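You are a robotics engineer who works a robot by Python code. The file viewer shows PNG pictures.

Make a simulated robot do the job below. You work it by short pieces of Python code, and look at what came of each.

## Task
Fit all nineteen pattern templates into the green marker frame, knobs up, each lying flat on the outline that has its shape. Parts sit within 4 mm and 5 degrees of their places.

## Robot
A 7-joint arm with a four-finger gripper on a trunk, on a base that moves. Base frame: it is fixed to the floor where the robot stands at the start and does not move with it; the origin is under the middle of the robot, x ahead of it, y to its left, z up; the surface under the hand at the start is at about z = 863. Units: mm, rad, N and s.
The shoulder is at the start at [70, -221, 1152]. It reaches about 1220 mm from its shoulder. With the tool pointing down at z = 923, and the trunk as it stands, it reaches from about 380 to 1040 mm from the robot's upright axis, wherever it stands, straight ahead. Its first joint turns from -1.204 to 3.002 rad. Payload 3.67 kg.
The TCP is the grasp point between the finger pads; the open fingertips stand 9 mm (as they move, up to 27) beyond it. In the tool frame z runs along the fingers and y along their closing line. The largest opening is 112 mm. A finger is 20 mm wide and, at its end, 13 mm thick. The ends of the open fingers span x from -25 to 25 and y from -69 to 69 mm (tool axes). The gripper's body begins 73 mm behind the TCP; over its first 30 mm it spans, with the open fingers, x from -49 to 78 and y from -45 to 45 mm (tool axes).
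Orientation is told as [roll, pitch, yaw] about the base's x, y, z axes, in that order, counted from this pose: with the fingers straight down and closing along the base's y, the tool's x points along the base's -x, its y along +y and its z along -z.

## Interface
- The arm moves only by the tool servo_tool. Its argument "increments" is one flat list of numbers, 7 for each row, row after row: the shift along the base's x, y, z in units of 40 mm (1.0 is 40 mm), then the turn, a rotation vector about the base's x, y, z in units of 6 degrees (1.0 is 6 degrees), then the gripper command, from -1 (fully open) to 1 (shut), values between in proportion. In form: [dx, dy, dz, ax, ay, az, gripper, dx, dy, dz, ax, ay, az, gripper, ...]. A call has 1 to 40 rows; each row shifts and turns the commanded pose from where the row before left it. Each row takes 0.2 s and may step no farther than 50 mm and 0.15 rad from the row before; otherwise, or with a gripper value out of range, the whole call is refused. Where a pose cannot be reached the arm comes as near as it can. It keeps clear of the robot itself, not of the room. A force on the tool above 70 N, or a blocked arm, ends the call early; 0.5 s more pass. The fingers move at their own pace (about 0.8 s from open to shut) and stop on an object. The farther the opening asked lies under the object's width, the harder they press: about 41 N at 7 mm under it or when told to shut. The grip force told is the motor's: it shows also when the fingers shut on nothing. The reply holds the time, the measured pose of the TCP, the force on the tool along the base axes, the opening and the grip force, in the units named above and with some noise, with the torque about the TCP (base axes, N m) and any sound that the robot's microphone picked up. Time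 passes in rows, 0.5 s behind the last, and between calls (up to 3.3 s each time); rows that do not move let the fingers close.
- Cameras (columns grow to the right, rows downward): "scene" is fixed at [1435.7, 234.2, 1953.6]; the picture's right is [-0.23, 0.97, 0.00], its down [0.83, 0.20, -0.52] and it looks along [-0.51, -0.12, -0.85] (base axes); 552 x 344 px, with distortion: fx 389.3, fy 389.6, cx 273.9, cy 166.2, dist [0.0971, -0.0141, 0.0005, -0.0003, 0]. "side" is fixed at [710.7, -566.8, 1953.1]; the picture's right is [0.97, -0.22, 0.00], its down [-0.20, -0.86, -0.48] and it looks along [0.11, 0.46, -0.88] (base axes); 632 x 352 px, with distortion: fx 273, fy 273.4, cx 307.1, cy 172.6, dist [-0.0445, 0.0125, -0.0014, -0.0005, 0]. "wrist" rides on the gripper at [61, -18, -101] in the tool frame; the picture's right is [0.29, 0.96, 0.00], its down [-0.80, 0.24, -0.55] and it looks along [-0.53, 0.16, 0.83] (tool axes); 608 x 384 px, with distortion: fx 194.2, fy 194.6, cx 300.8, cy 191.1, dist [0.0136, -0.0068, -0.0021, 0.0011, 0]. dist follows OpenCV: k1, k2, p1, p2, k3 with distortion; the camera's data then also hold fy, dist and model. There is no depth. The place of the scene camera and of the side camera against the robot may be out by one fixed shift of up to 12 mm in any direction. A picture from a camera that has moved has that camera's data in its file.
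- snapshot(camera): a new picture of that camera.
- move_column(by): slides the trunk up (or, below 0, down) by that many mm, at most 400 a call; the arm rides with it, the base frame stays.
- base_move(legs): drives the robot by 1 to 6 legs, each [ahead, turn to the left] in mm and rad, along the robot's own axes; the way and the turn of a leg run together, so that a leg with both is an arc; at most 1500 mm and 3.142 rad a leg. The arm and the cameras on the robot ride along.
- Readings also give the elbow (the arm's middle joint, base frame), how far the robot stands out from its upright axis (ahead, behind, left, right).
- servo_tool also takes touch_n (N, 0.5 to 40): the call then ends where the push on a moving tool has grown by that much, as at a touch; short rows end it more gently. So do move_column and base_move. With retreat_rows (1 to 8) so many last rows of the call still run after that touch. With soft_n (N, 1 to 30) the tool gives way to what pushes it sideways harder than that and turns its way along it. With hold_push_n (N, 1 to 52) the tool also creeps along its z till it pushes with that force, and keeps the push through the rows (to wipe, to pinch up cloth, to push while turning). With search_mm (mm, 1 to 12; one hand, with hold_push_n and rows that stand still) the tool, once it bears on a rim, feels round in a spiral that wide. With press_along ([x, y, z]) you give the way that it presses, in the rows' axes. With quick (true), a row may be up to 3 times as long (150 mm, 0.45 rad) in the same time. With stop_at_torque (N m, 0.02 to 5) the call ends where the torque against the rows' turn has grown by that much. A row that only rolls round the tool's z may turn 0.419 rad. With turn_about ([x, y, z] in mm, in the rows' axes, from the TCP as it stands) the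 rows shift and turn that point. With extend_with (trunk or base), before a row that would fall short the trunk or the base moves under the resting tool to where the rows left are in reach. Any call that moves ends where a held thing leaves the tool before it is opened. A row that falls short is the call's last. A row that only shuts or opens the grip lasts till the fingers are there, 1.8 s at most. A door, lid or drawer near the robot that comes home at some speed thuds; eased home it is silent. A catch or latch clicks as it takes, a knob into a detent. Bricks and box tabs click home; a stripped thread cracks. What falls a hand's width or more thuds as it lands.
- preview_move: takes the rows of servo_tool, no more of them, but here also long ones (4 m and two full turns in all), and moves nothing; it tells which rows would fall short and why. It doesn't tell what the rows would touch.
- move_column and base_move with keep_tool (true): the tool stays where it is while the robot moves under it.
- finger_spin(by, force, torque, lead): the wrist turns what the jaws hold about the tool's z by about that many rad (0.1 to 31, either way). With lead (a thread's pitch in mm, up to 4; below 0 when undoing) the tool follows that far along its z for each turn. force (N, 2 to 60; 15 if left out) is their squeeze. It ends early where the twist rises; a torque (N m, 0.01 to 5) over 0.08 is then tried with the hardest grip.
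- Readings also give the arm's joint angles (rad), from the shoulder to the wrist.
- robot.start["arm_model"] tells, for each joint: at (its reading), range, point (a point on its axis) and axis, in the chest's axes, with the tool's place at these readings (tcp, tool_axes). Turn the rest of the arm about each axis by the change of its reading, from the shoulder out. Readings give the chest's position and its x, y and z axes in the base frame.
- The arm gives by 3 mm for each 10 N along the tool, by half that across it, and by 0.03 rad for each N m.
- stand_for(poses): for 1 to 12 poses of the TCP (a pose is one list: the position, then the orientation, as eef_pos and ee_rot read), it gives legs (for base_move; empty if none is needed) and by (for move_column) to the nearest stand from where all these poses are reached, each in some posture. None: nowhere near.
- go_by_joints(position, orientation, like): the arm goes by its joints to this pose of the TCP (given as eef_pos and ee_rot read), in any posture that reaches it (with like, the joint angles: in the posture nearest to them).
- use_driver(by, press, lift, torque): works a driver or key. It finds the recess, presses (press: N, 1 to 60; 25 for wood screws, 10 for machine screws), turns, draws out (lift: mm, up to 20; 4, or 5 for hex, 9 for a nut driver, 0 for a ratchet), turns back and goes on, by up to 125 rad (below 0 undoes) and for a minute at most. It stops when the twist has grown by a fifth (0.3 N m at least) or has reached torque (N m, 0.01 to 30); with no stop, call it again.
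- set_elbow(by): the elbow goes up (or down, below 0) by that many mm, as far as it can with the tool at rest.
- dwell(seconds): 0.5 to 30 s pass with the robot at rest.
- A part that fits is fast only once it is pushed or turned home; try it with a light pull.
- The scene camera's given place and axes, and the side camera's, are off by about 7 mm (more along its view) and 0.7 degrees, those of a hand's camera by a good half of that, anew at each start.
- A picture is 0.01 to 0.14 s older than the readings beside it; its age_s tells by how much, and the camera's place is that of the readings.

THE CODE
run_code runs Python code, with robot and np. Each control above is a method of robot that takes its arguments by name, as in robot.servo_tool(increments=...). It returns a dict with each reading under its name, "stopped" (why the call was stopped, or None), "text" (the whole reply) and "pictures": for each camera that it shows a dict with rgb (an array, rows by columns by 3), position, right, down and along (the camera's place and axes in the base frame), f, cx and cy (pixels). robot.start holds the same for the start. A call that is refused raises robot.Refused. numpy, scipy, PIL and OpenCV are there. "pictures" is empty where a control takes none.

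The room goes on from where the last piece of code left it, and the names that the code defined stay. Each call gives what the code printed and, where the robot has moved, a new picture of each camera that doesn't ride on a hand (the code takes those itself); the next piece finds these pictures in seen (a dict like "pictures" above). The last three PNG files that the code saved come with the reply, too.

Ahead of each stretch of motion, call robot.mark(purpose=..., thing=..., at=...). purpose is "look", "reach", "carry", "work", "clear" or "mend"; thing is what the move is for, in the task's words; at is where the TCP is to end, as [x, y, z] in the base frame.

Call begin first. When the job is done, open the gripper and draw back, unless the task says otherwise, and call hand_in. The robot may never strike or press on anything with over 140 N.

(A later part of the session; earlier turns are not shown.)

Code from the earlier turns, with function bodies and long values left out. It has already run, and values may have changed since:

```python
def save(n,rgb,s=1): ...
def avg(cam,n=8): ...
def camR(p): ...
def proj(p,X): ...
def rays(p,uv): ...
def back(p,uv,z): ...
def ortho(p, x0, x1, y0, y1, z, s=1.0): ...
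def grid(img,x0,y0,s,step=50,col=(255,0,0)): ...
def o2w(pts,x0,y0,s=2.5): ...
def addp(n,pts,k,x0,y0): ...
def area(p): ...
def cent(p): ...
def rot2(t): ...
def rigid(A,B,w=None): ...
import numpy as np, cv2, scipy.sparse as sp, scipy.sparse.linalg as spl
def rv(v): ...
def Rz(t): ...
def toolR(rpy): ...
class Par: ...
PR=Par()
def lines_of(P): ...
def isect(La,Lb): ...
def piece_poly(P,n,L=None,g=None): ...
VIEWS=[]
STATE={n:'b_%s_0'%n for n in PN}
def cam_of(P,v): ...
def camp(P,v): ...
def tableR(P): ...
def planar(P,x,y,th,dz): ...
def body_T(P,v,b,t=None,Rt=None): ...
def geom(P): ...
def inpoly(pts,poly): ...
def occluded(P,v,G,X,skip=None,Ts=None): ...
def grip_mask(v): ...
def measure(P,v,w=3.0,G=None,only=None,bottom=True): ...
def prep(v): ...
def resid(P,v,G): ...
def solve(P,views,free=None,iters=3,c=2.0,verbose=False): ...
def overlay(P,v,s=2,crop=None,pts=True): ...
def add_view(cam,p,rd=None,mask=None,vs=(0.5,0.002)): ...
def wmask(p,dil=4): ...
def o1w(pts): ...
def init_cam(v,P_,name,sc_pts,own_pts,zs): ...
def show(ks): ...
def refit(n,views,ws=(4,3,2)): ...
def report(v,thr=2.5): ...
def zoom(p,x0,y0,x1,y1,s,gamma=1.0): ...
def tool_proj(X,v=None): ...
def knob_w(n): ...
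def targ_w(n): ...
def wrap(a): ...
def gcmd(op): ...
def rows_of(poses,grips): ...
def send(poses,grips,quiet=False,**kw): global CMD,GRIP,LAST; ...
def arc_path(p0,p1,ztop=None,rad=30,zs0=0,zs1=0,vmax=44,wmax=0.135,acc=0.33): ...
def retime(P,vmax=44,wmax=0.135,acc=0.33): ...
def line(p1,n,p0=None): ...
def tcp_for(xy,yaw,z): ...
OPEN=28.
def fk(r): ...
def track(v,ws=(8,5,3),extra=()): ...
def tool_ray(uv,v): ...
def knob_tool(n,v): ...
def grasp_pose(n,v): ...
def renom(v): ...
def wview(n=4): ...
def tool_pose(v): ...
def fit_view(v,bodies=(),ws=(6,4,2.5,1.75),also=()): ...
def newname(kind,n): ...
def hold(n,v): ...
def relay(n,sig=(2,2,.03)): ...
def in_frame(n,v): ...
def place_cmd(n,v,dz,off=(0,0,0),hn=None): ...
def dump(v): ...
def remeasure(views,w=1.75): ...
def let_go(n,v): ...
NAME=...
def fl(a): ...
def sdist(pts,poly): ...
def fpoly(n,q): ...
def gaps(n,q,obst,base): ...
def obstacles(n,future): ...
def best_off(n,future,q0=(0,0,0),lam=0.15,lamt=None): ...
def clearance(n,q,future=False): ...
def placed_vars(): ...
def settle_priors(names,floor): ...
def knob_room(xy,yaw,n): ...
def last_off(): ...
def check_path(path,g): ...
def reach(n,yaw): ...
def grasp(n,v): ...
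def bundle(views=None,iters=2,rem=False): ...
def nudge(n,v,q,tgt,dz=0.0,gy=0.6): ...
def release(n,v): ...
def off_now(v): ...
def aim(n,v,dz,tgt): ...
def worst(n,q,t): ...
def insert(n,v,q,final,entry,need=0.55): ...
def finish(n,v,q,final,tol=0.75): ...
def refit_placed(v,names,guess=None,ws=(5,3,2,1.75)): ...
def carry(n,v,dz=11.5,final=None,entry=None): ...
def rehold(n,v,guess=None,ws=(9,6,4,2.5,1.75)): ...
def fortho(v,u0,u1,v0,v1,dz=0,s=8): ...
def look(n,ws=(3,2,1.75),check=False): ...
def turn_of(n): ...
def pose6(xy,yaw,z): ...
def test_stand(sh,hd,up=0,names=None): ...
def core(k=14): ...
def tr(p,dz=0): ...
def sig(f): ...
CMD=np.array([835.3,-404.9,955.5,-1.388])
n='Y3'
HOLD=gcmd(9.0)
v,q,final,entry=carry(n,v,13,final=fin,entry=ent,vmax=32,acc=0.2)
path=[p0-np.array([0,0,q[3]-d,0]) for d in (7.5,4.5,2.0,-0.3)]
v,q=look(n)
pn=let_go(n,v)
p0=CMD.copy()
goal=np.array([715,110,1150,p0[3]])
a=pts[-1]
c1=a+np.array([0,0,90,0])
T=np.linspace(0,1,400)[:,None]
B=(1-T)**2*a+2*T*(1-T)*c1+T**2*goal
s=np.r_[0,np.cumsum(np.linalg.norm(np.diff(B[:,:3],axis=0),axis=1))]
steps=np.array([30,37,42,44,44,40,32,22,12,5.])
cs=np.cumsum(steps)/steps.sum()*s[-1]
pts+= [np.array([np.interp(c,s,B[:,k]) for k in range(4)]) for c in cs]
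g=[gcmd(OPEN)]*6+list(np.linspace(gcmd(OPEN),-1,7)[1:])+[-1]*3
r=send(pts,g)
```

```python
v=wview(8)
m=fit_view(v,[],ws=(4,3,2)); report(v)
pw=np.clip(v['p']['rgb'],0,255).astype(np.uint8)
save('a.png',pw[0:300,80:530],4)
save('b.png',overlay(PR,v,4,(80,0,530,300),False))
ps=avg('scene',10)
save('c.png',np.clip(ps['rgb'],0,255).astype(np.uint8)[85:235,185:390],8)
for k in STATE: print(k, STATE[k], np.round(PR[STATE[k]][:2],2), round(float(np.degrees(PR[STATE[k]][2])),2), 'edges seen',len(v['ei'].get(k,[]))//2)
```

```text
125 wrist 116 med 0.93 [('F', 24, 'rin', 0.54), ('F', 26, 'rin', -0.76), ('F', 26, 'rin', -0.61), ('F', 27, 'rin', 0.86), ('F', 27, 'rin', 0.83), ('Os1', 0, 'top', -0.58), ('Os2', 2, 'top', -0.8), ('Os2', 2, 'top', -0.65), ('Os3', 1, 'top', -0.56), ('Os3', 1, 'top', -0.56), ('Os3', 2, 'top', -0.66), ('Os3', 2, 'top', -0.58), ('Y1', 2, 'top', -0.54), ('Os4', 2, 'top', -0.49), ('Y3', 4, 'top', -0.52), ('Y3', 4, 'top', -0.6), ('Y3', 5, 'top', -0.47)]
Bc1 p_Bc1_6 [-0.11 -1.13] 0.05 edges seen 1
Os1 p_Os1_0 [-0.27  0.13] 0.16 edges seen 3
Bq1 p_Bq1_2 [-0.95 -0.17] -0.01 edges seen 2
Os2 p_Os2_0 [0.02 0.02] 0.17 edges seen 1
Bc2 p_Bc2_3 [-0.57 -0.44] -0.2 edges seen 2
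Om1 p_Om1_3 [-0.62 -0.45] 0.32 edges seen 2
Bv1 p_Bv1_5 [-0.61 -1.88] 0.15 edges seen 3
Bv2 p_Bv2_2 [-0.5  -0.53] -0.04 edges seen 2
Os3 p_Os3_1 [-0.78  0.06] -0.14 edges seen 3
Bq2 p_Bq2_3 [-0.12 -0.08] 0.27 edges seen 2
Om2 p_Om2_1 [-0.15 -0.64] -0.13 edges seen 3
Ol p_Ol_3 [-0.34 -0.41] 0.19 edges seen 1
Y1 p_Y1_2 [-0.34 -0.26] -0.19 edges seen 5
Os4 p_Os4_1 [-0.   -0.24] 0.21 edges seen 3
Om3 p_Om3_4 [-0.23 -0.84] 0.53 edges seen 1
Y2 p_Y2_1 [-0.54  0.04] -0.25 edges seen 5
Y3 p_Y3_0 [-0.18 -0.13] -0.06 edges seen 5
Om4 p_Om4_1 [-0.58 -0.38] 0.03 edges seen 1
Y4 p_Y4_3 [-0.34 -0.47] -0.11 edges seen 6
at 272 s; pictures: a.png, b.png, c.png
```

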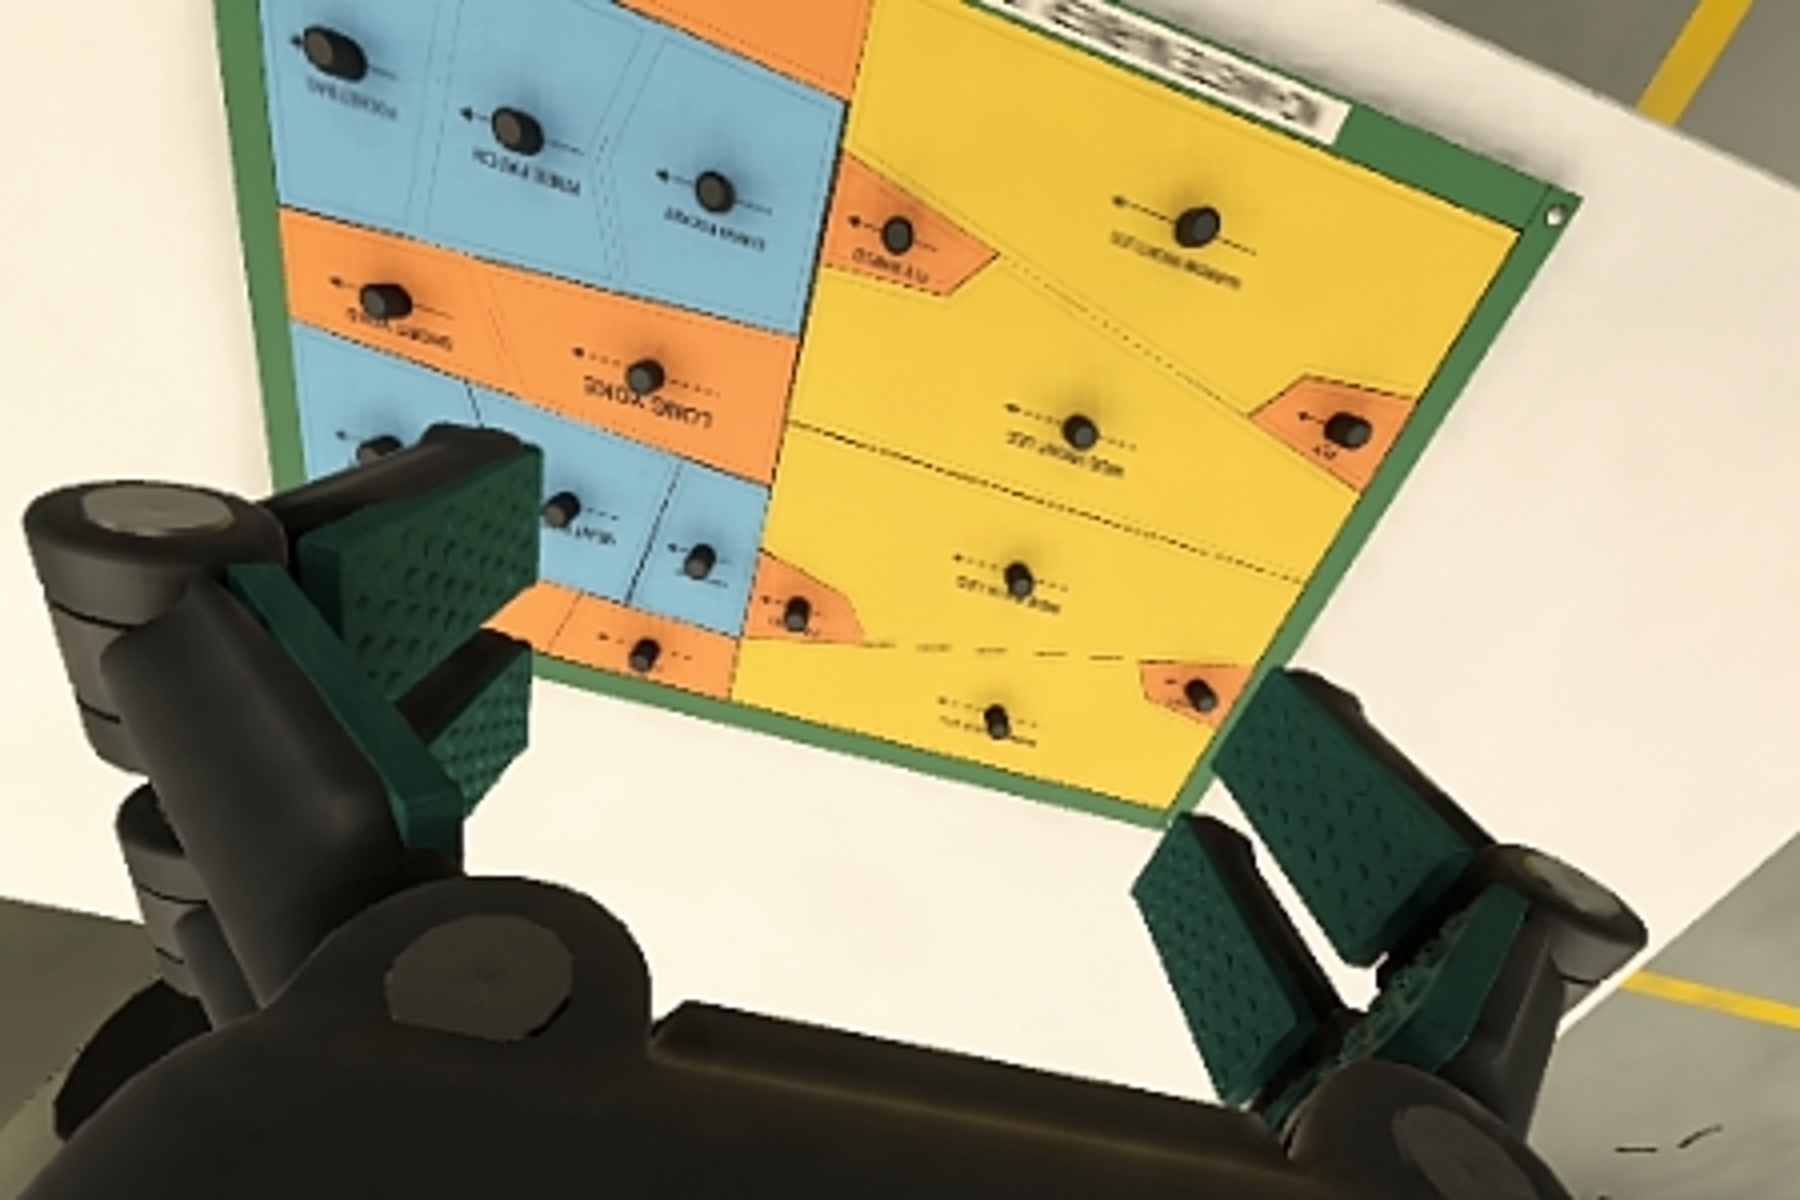

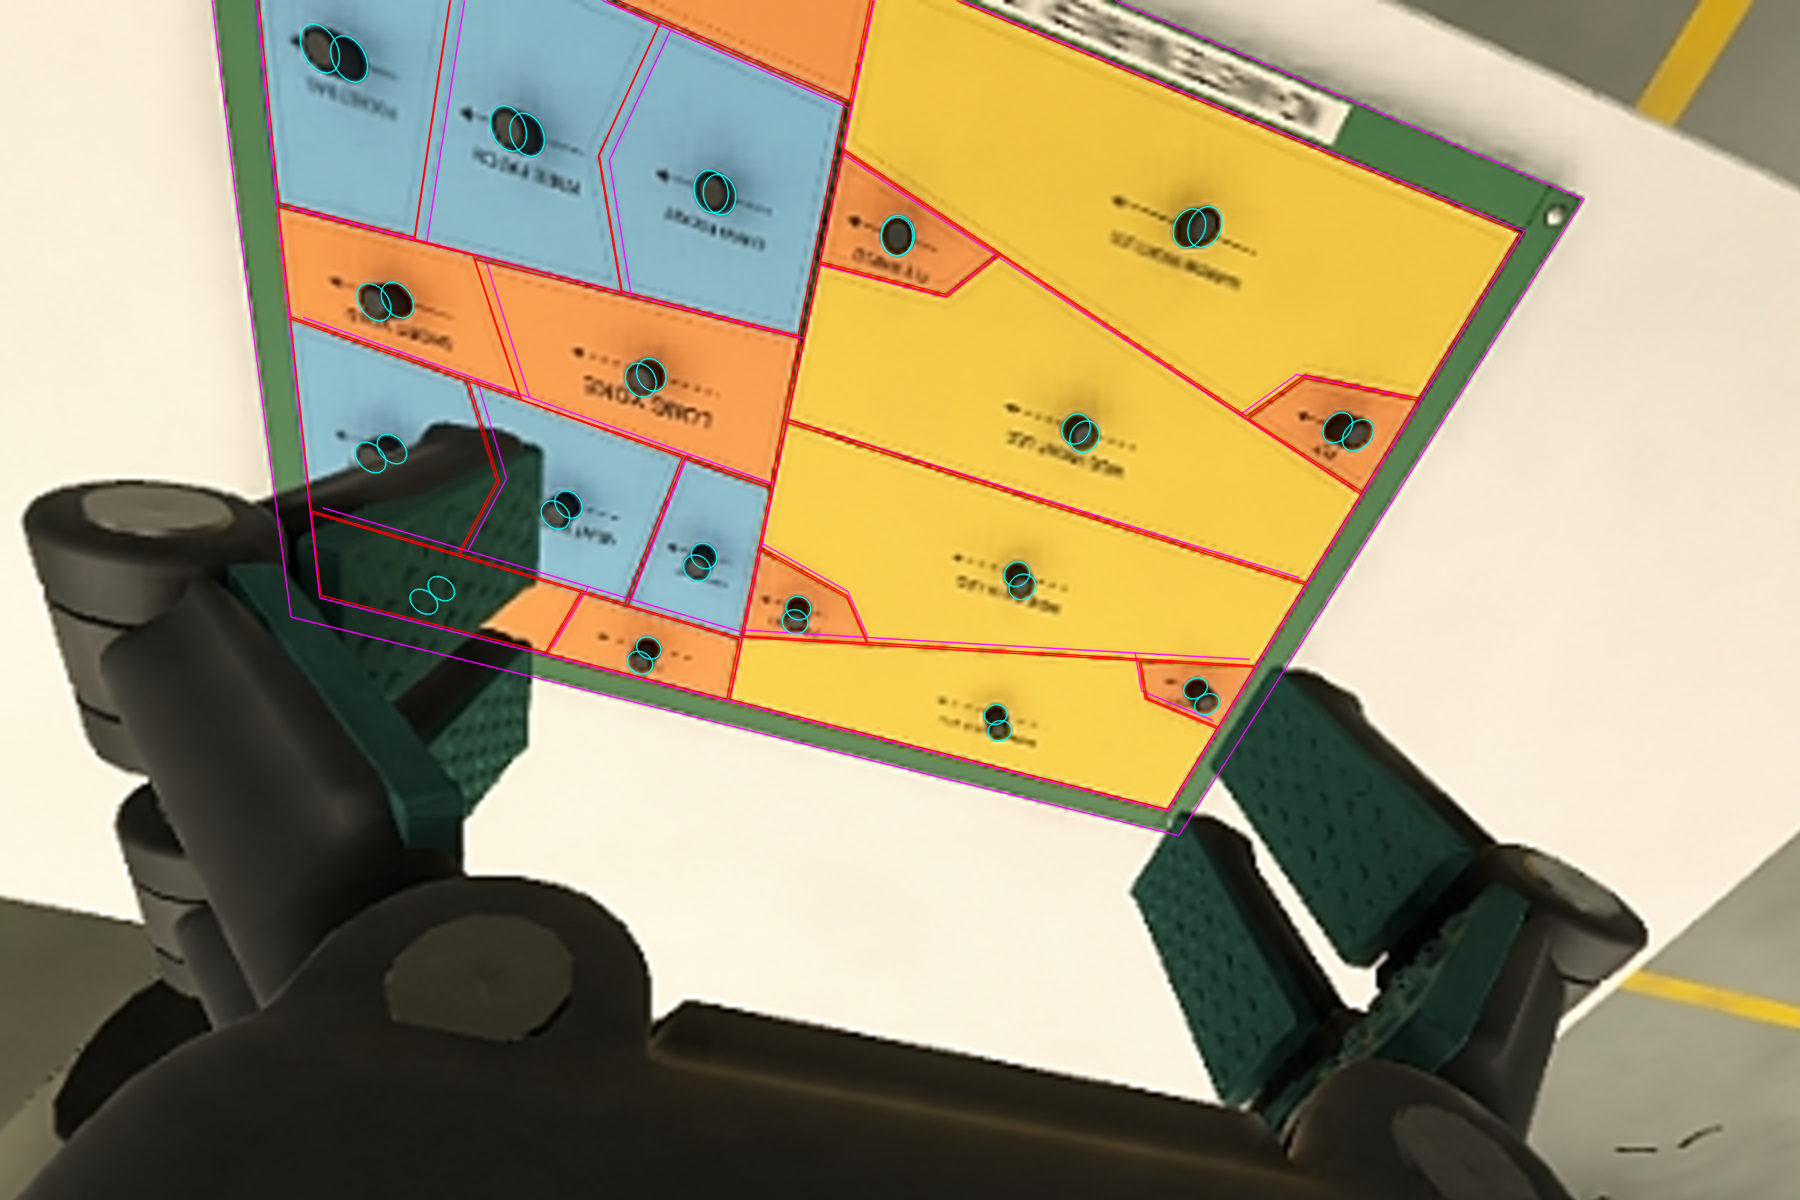

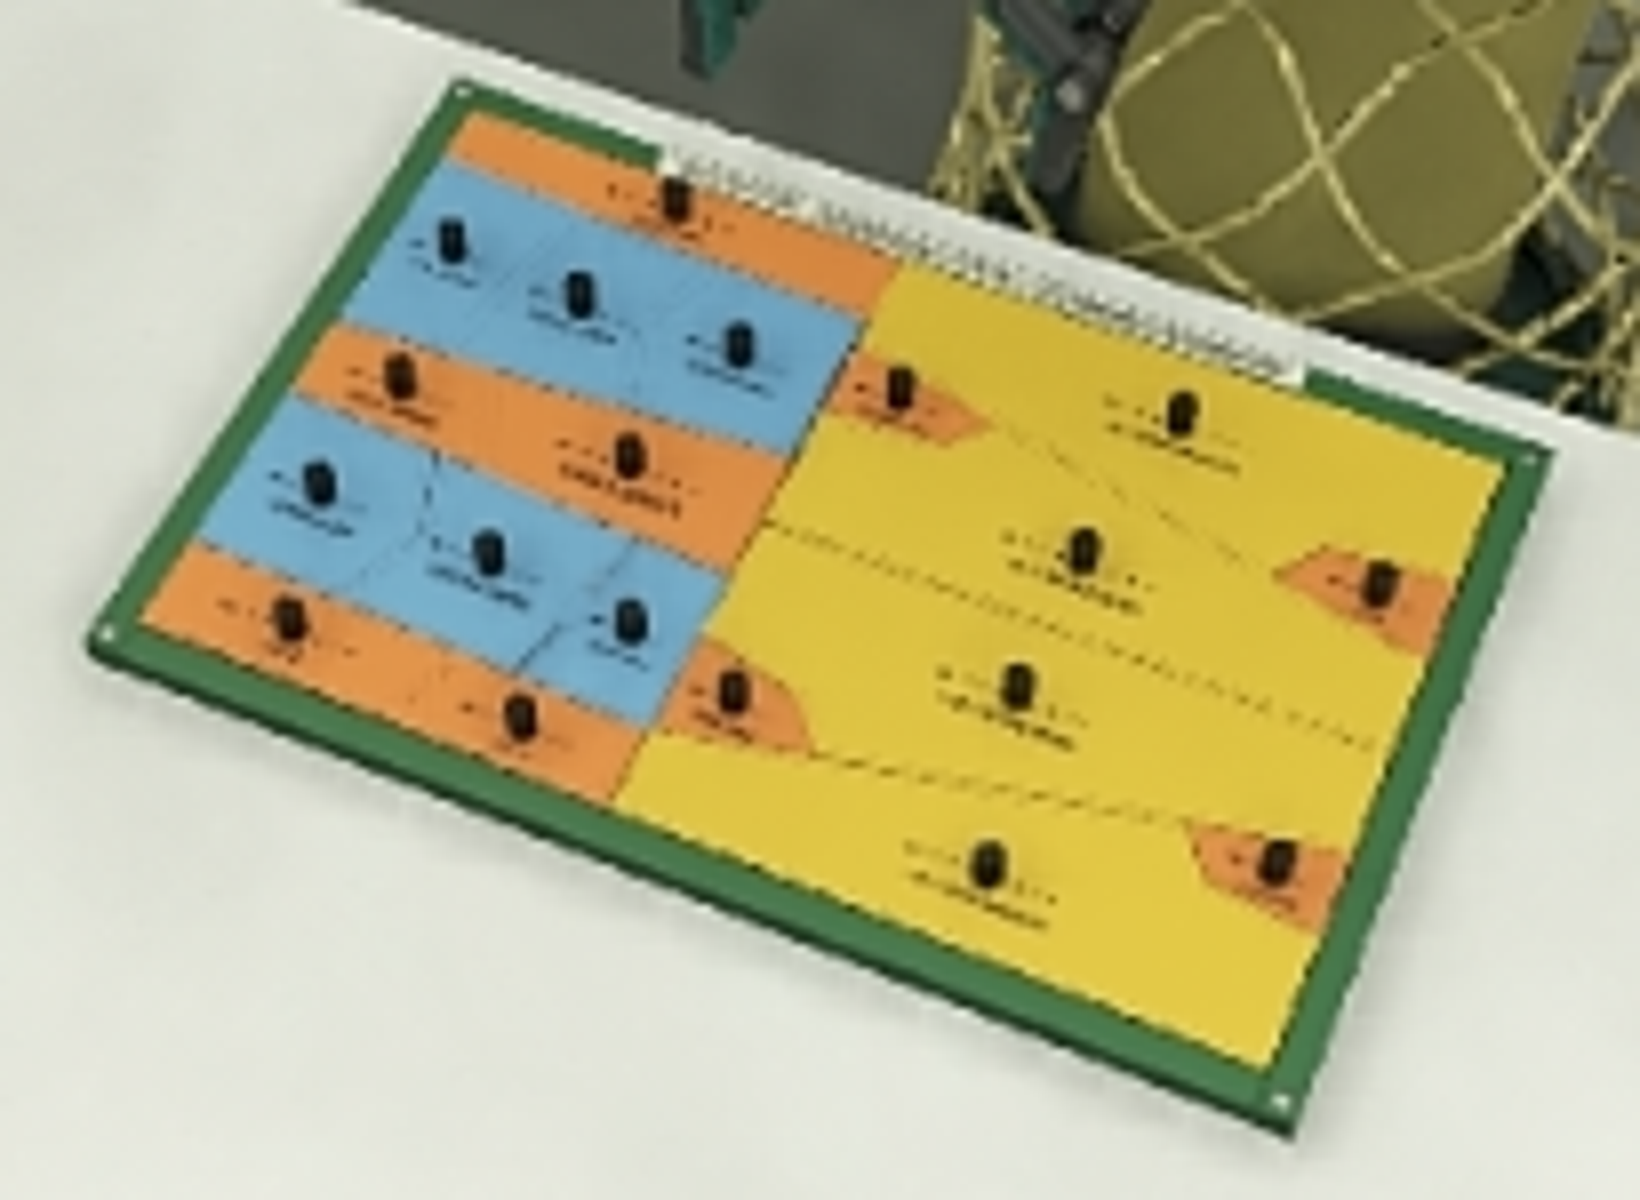

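Request:
hand_in()

```text
Handed in.
```

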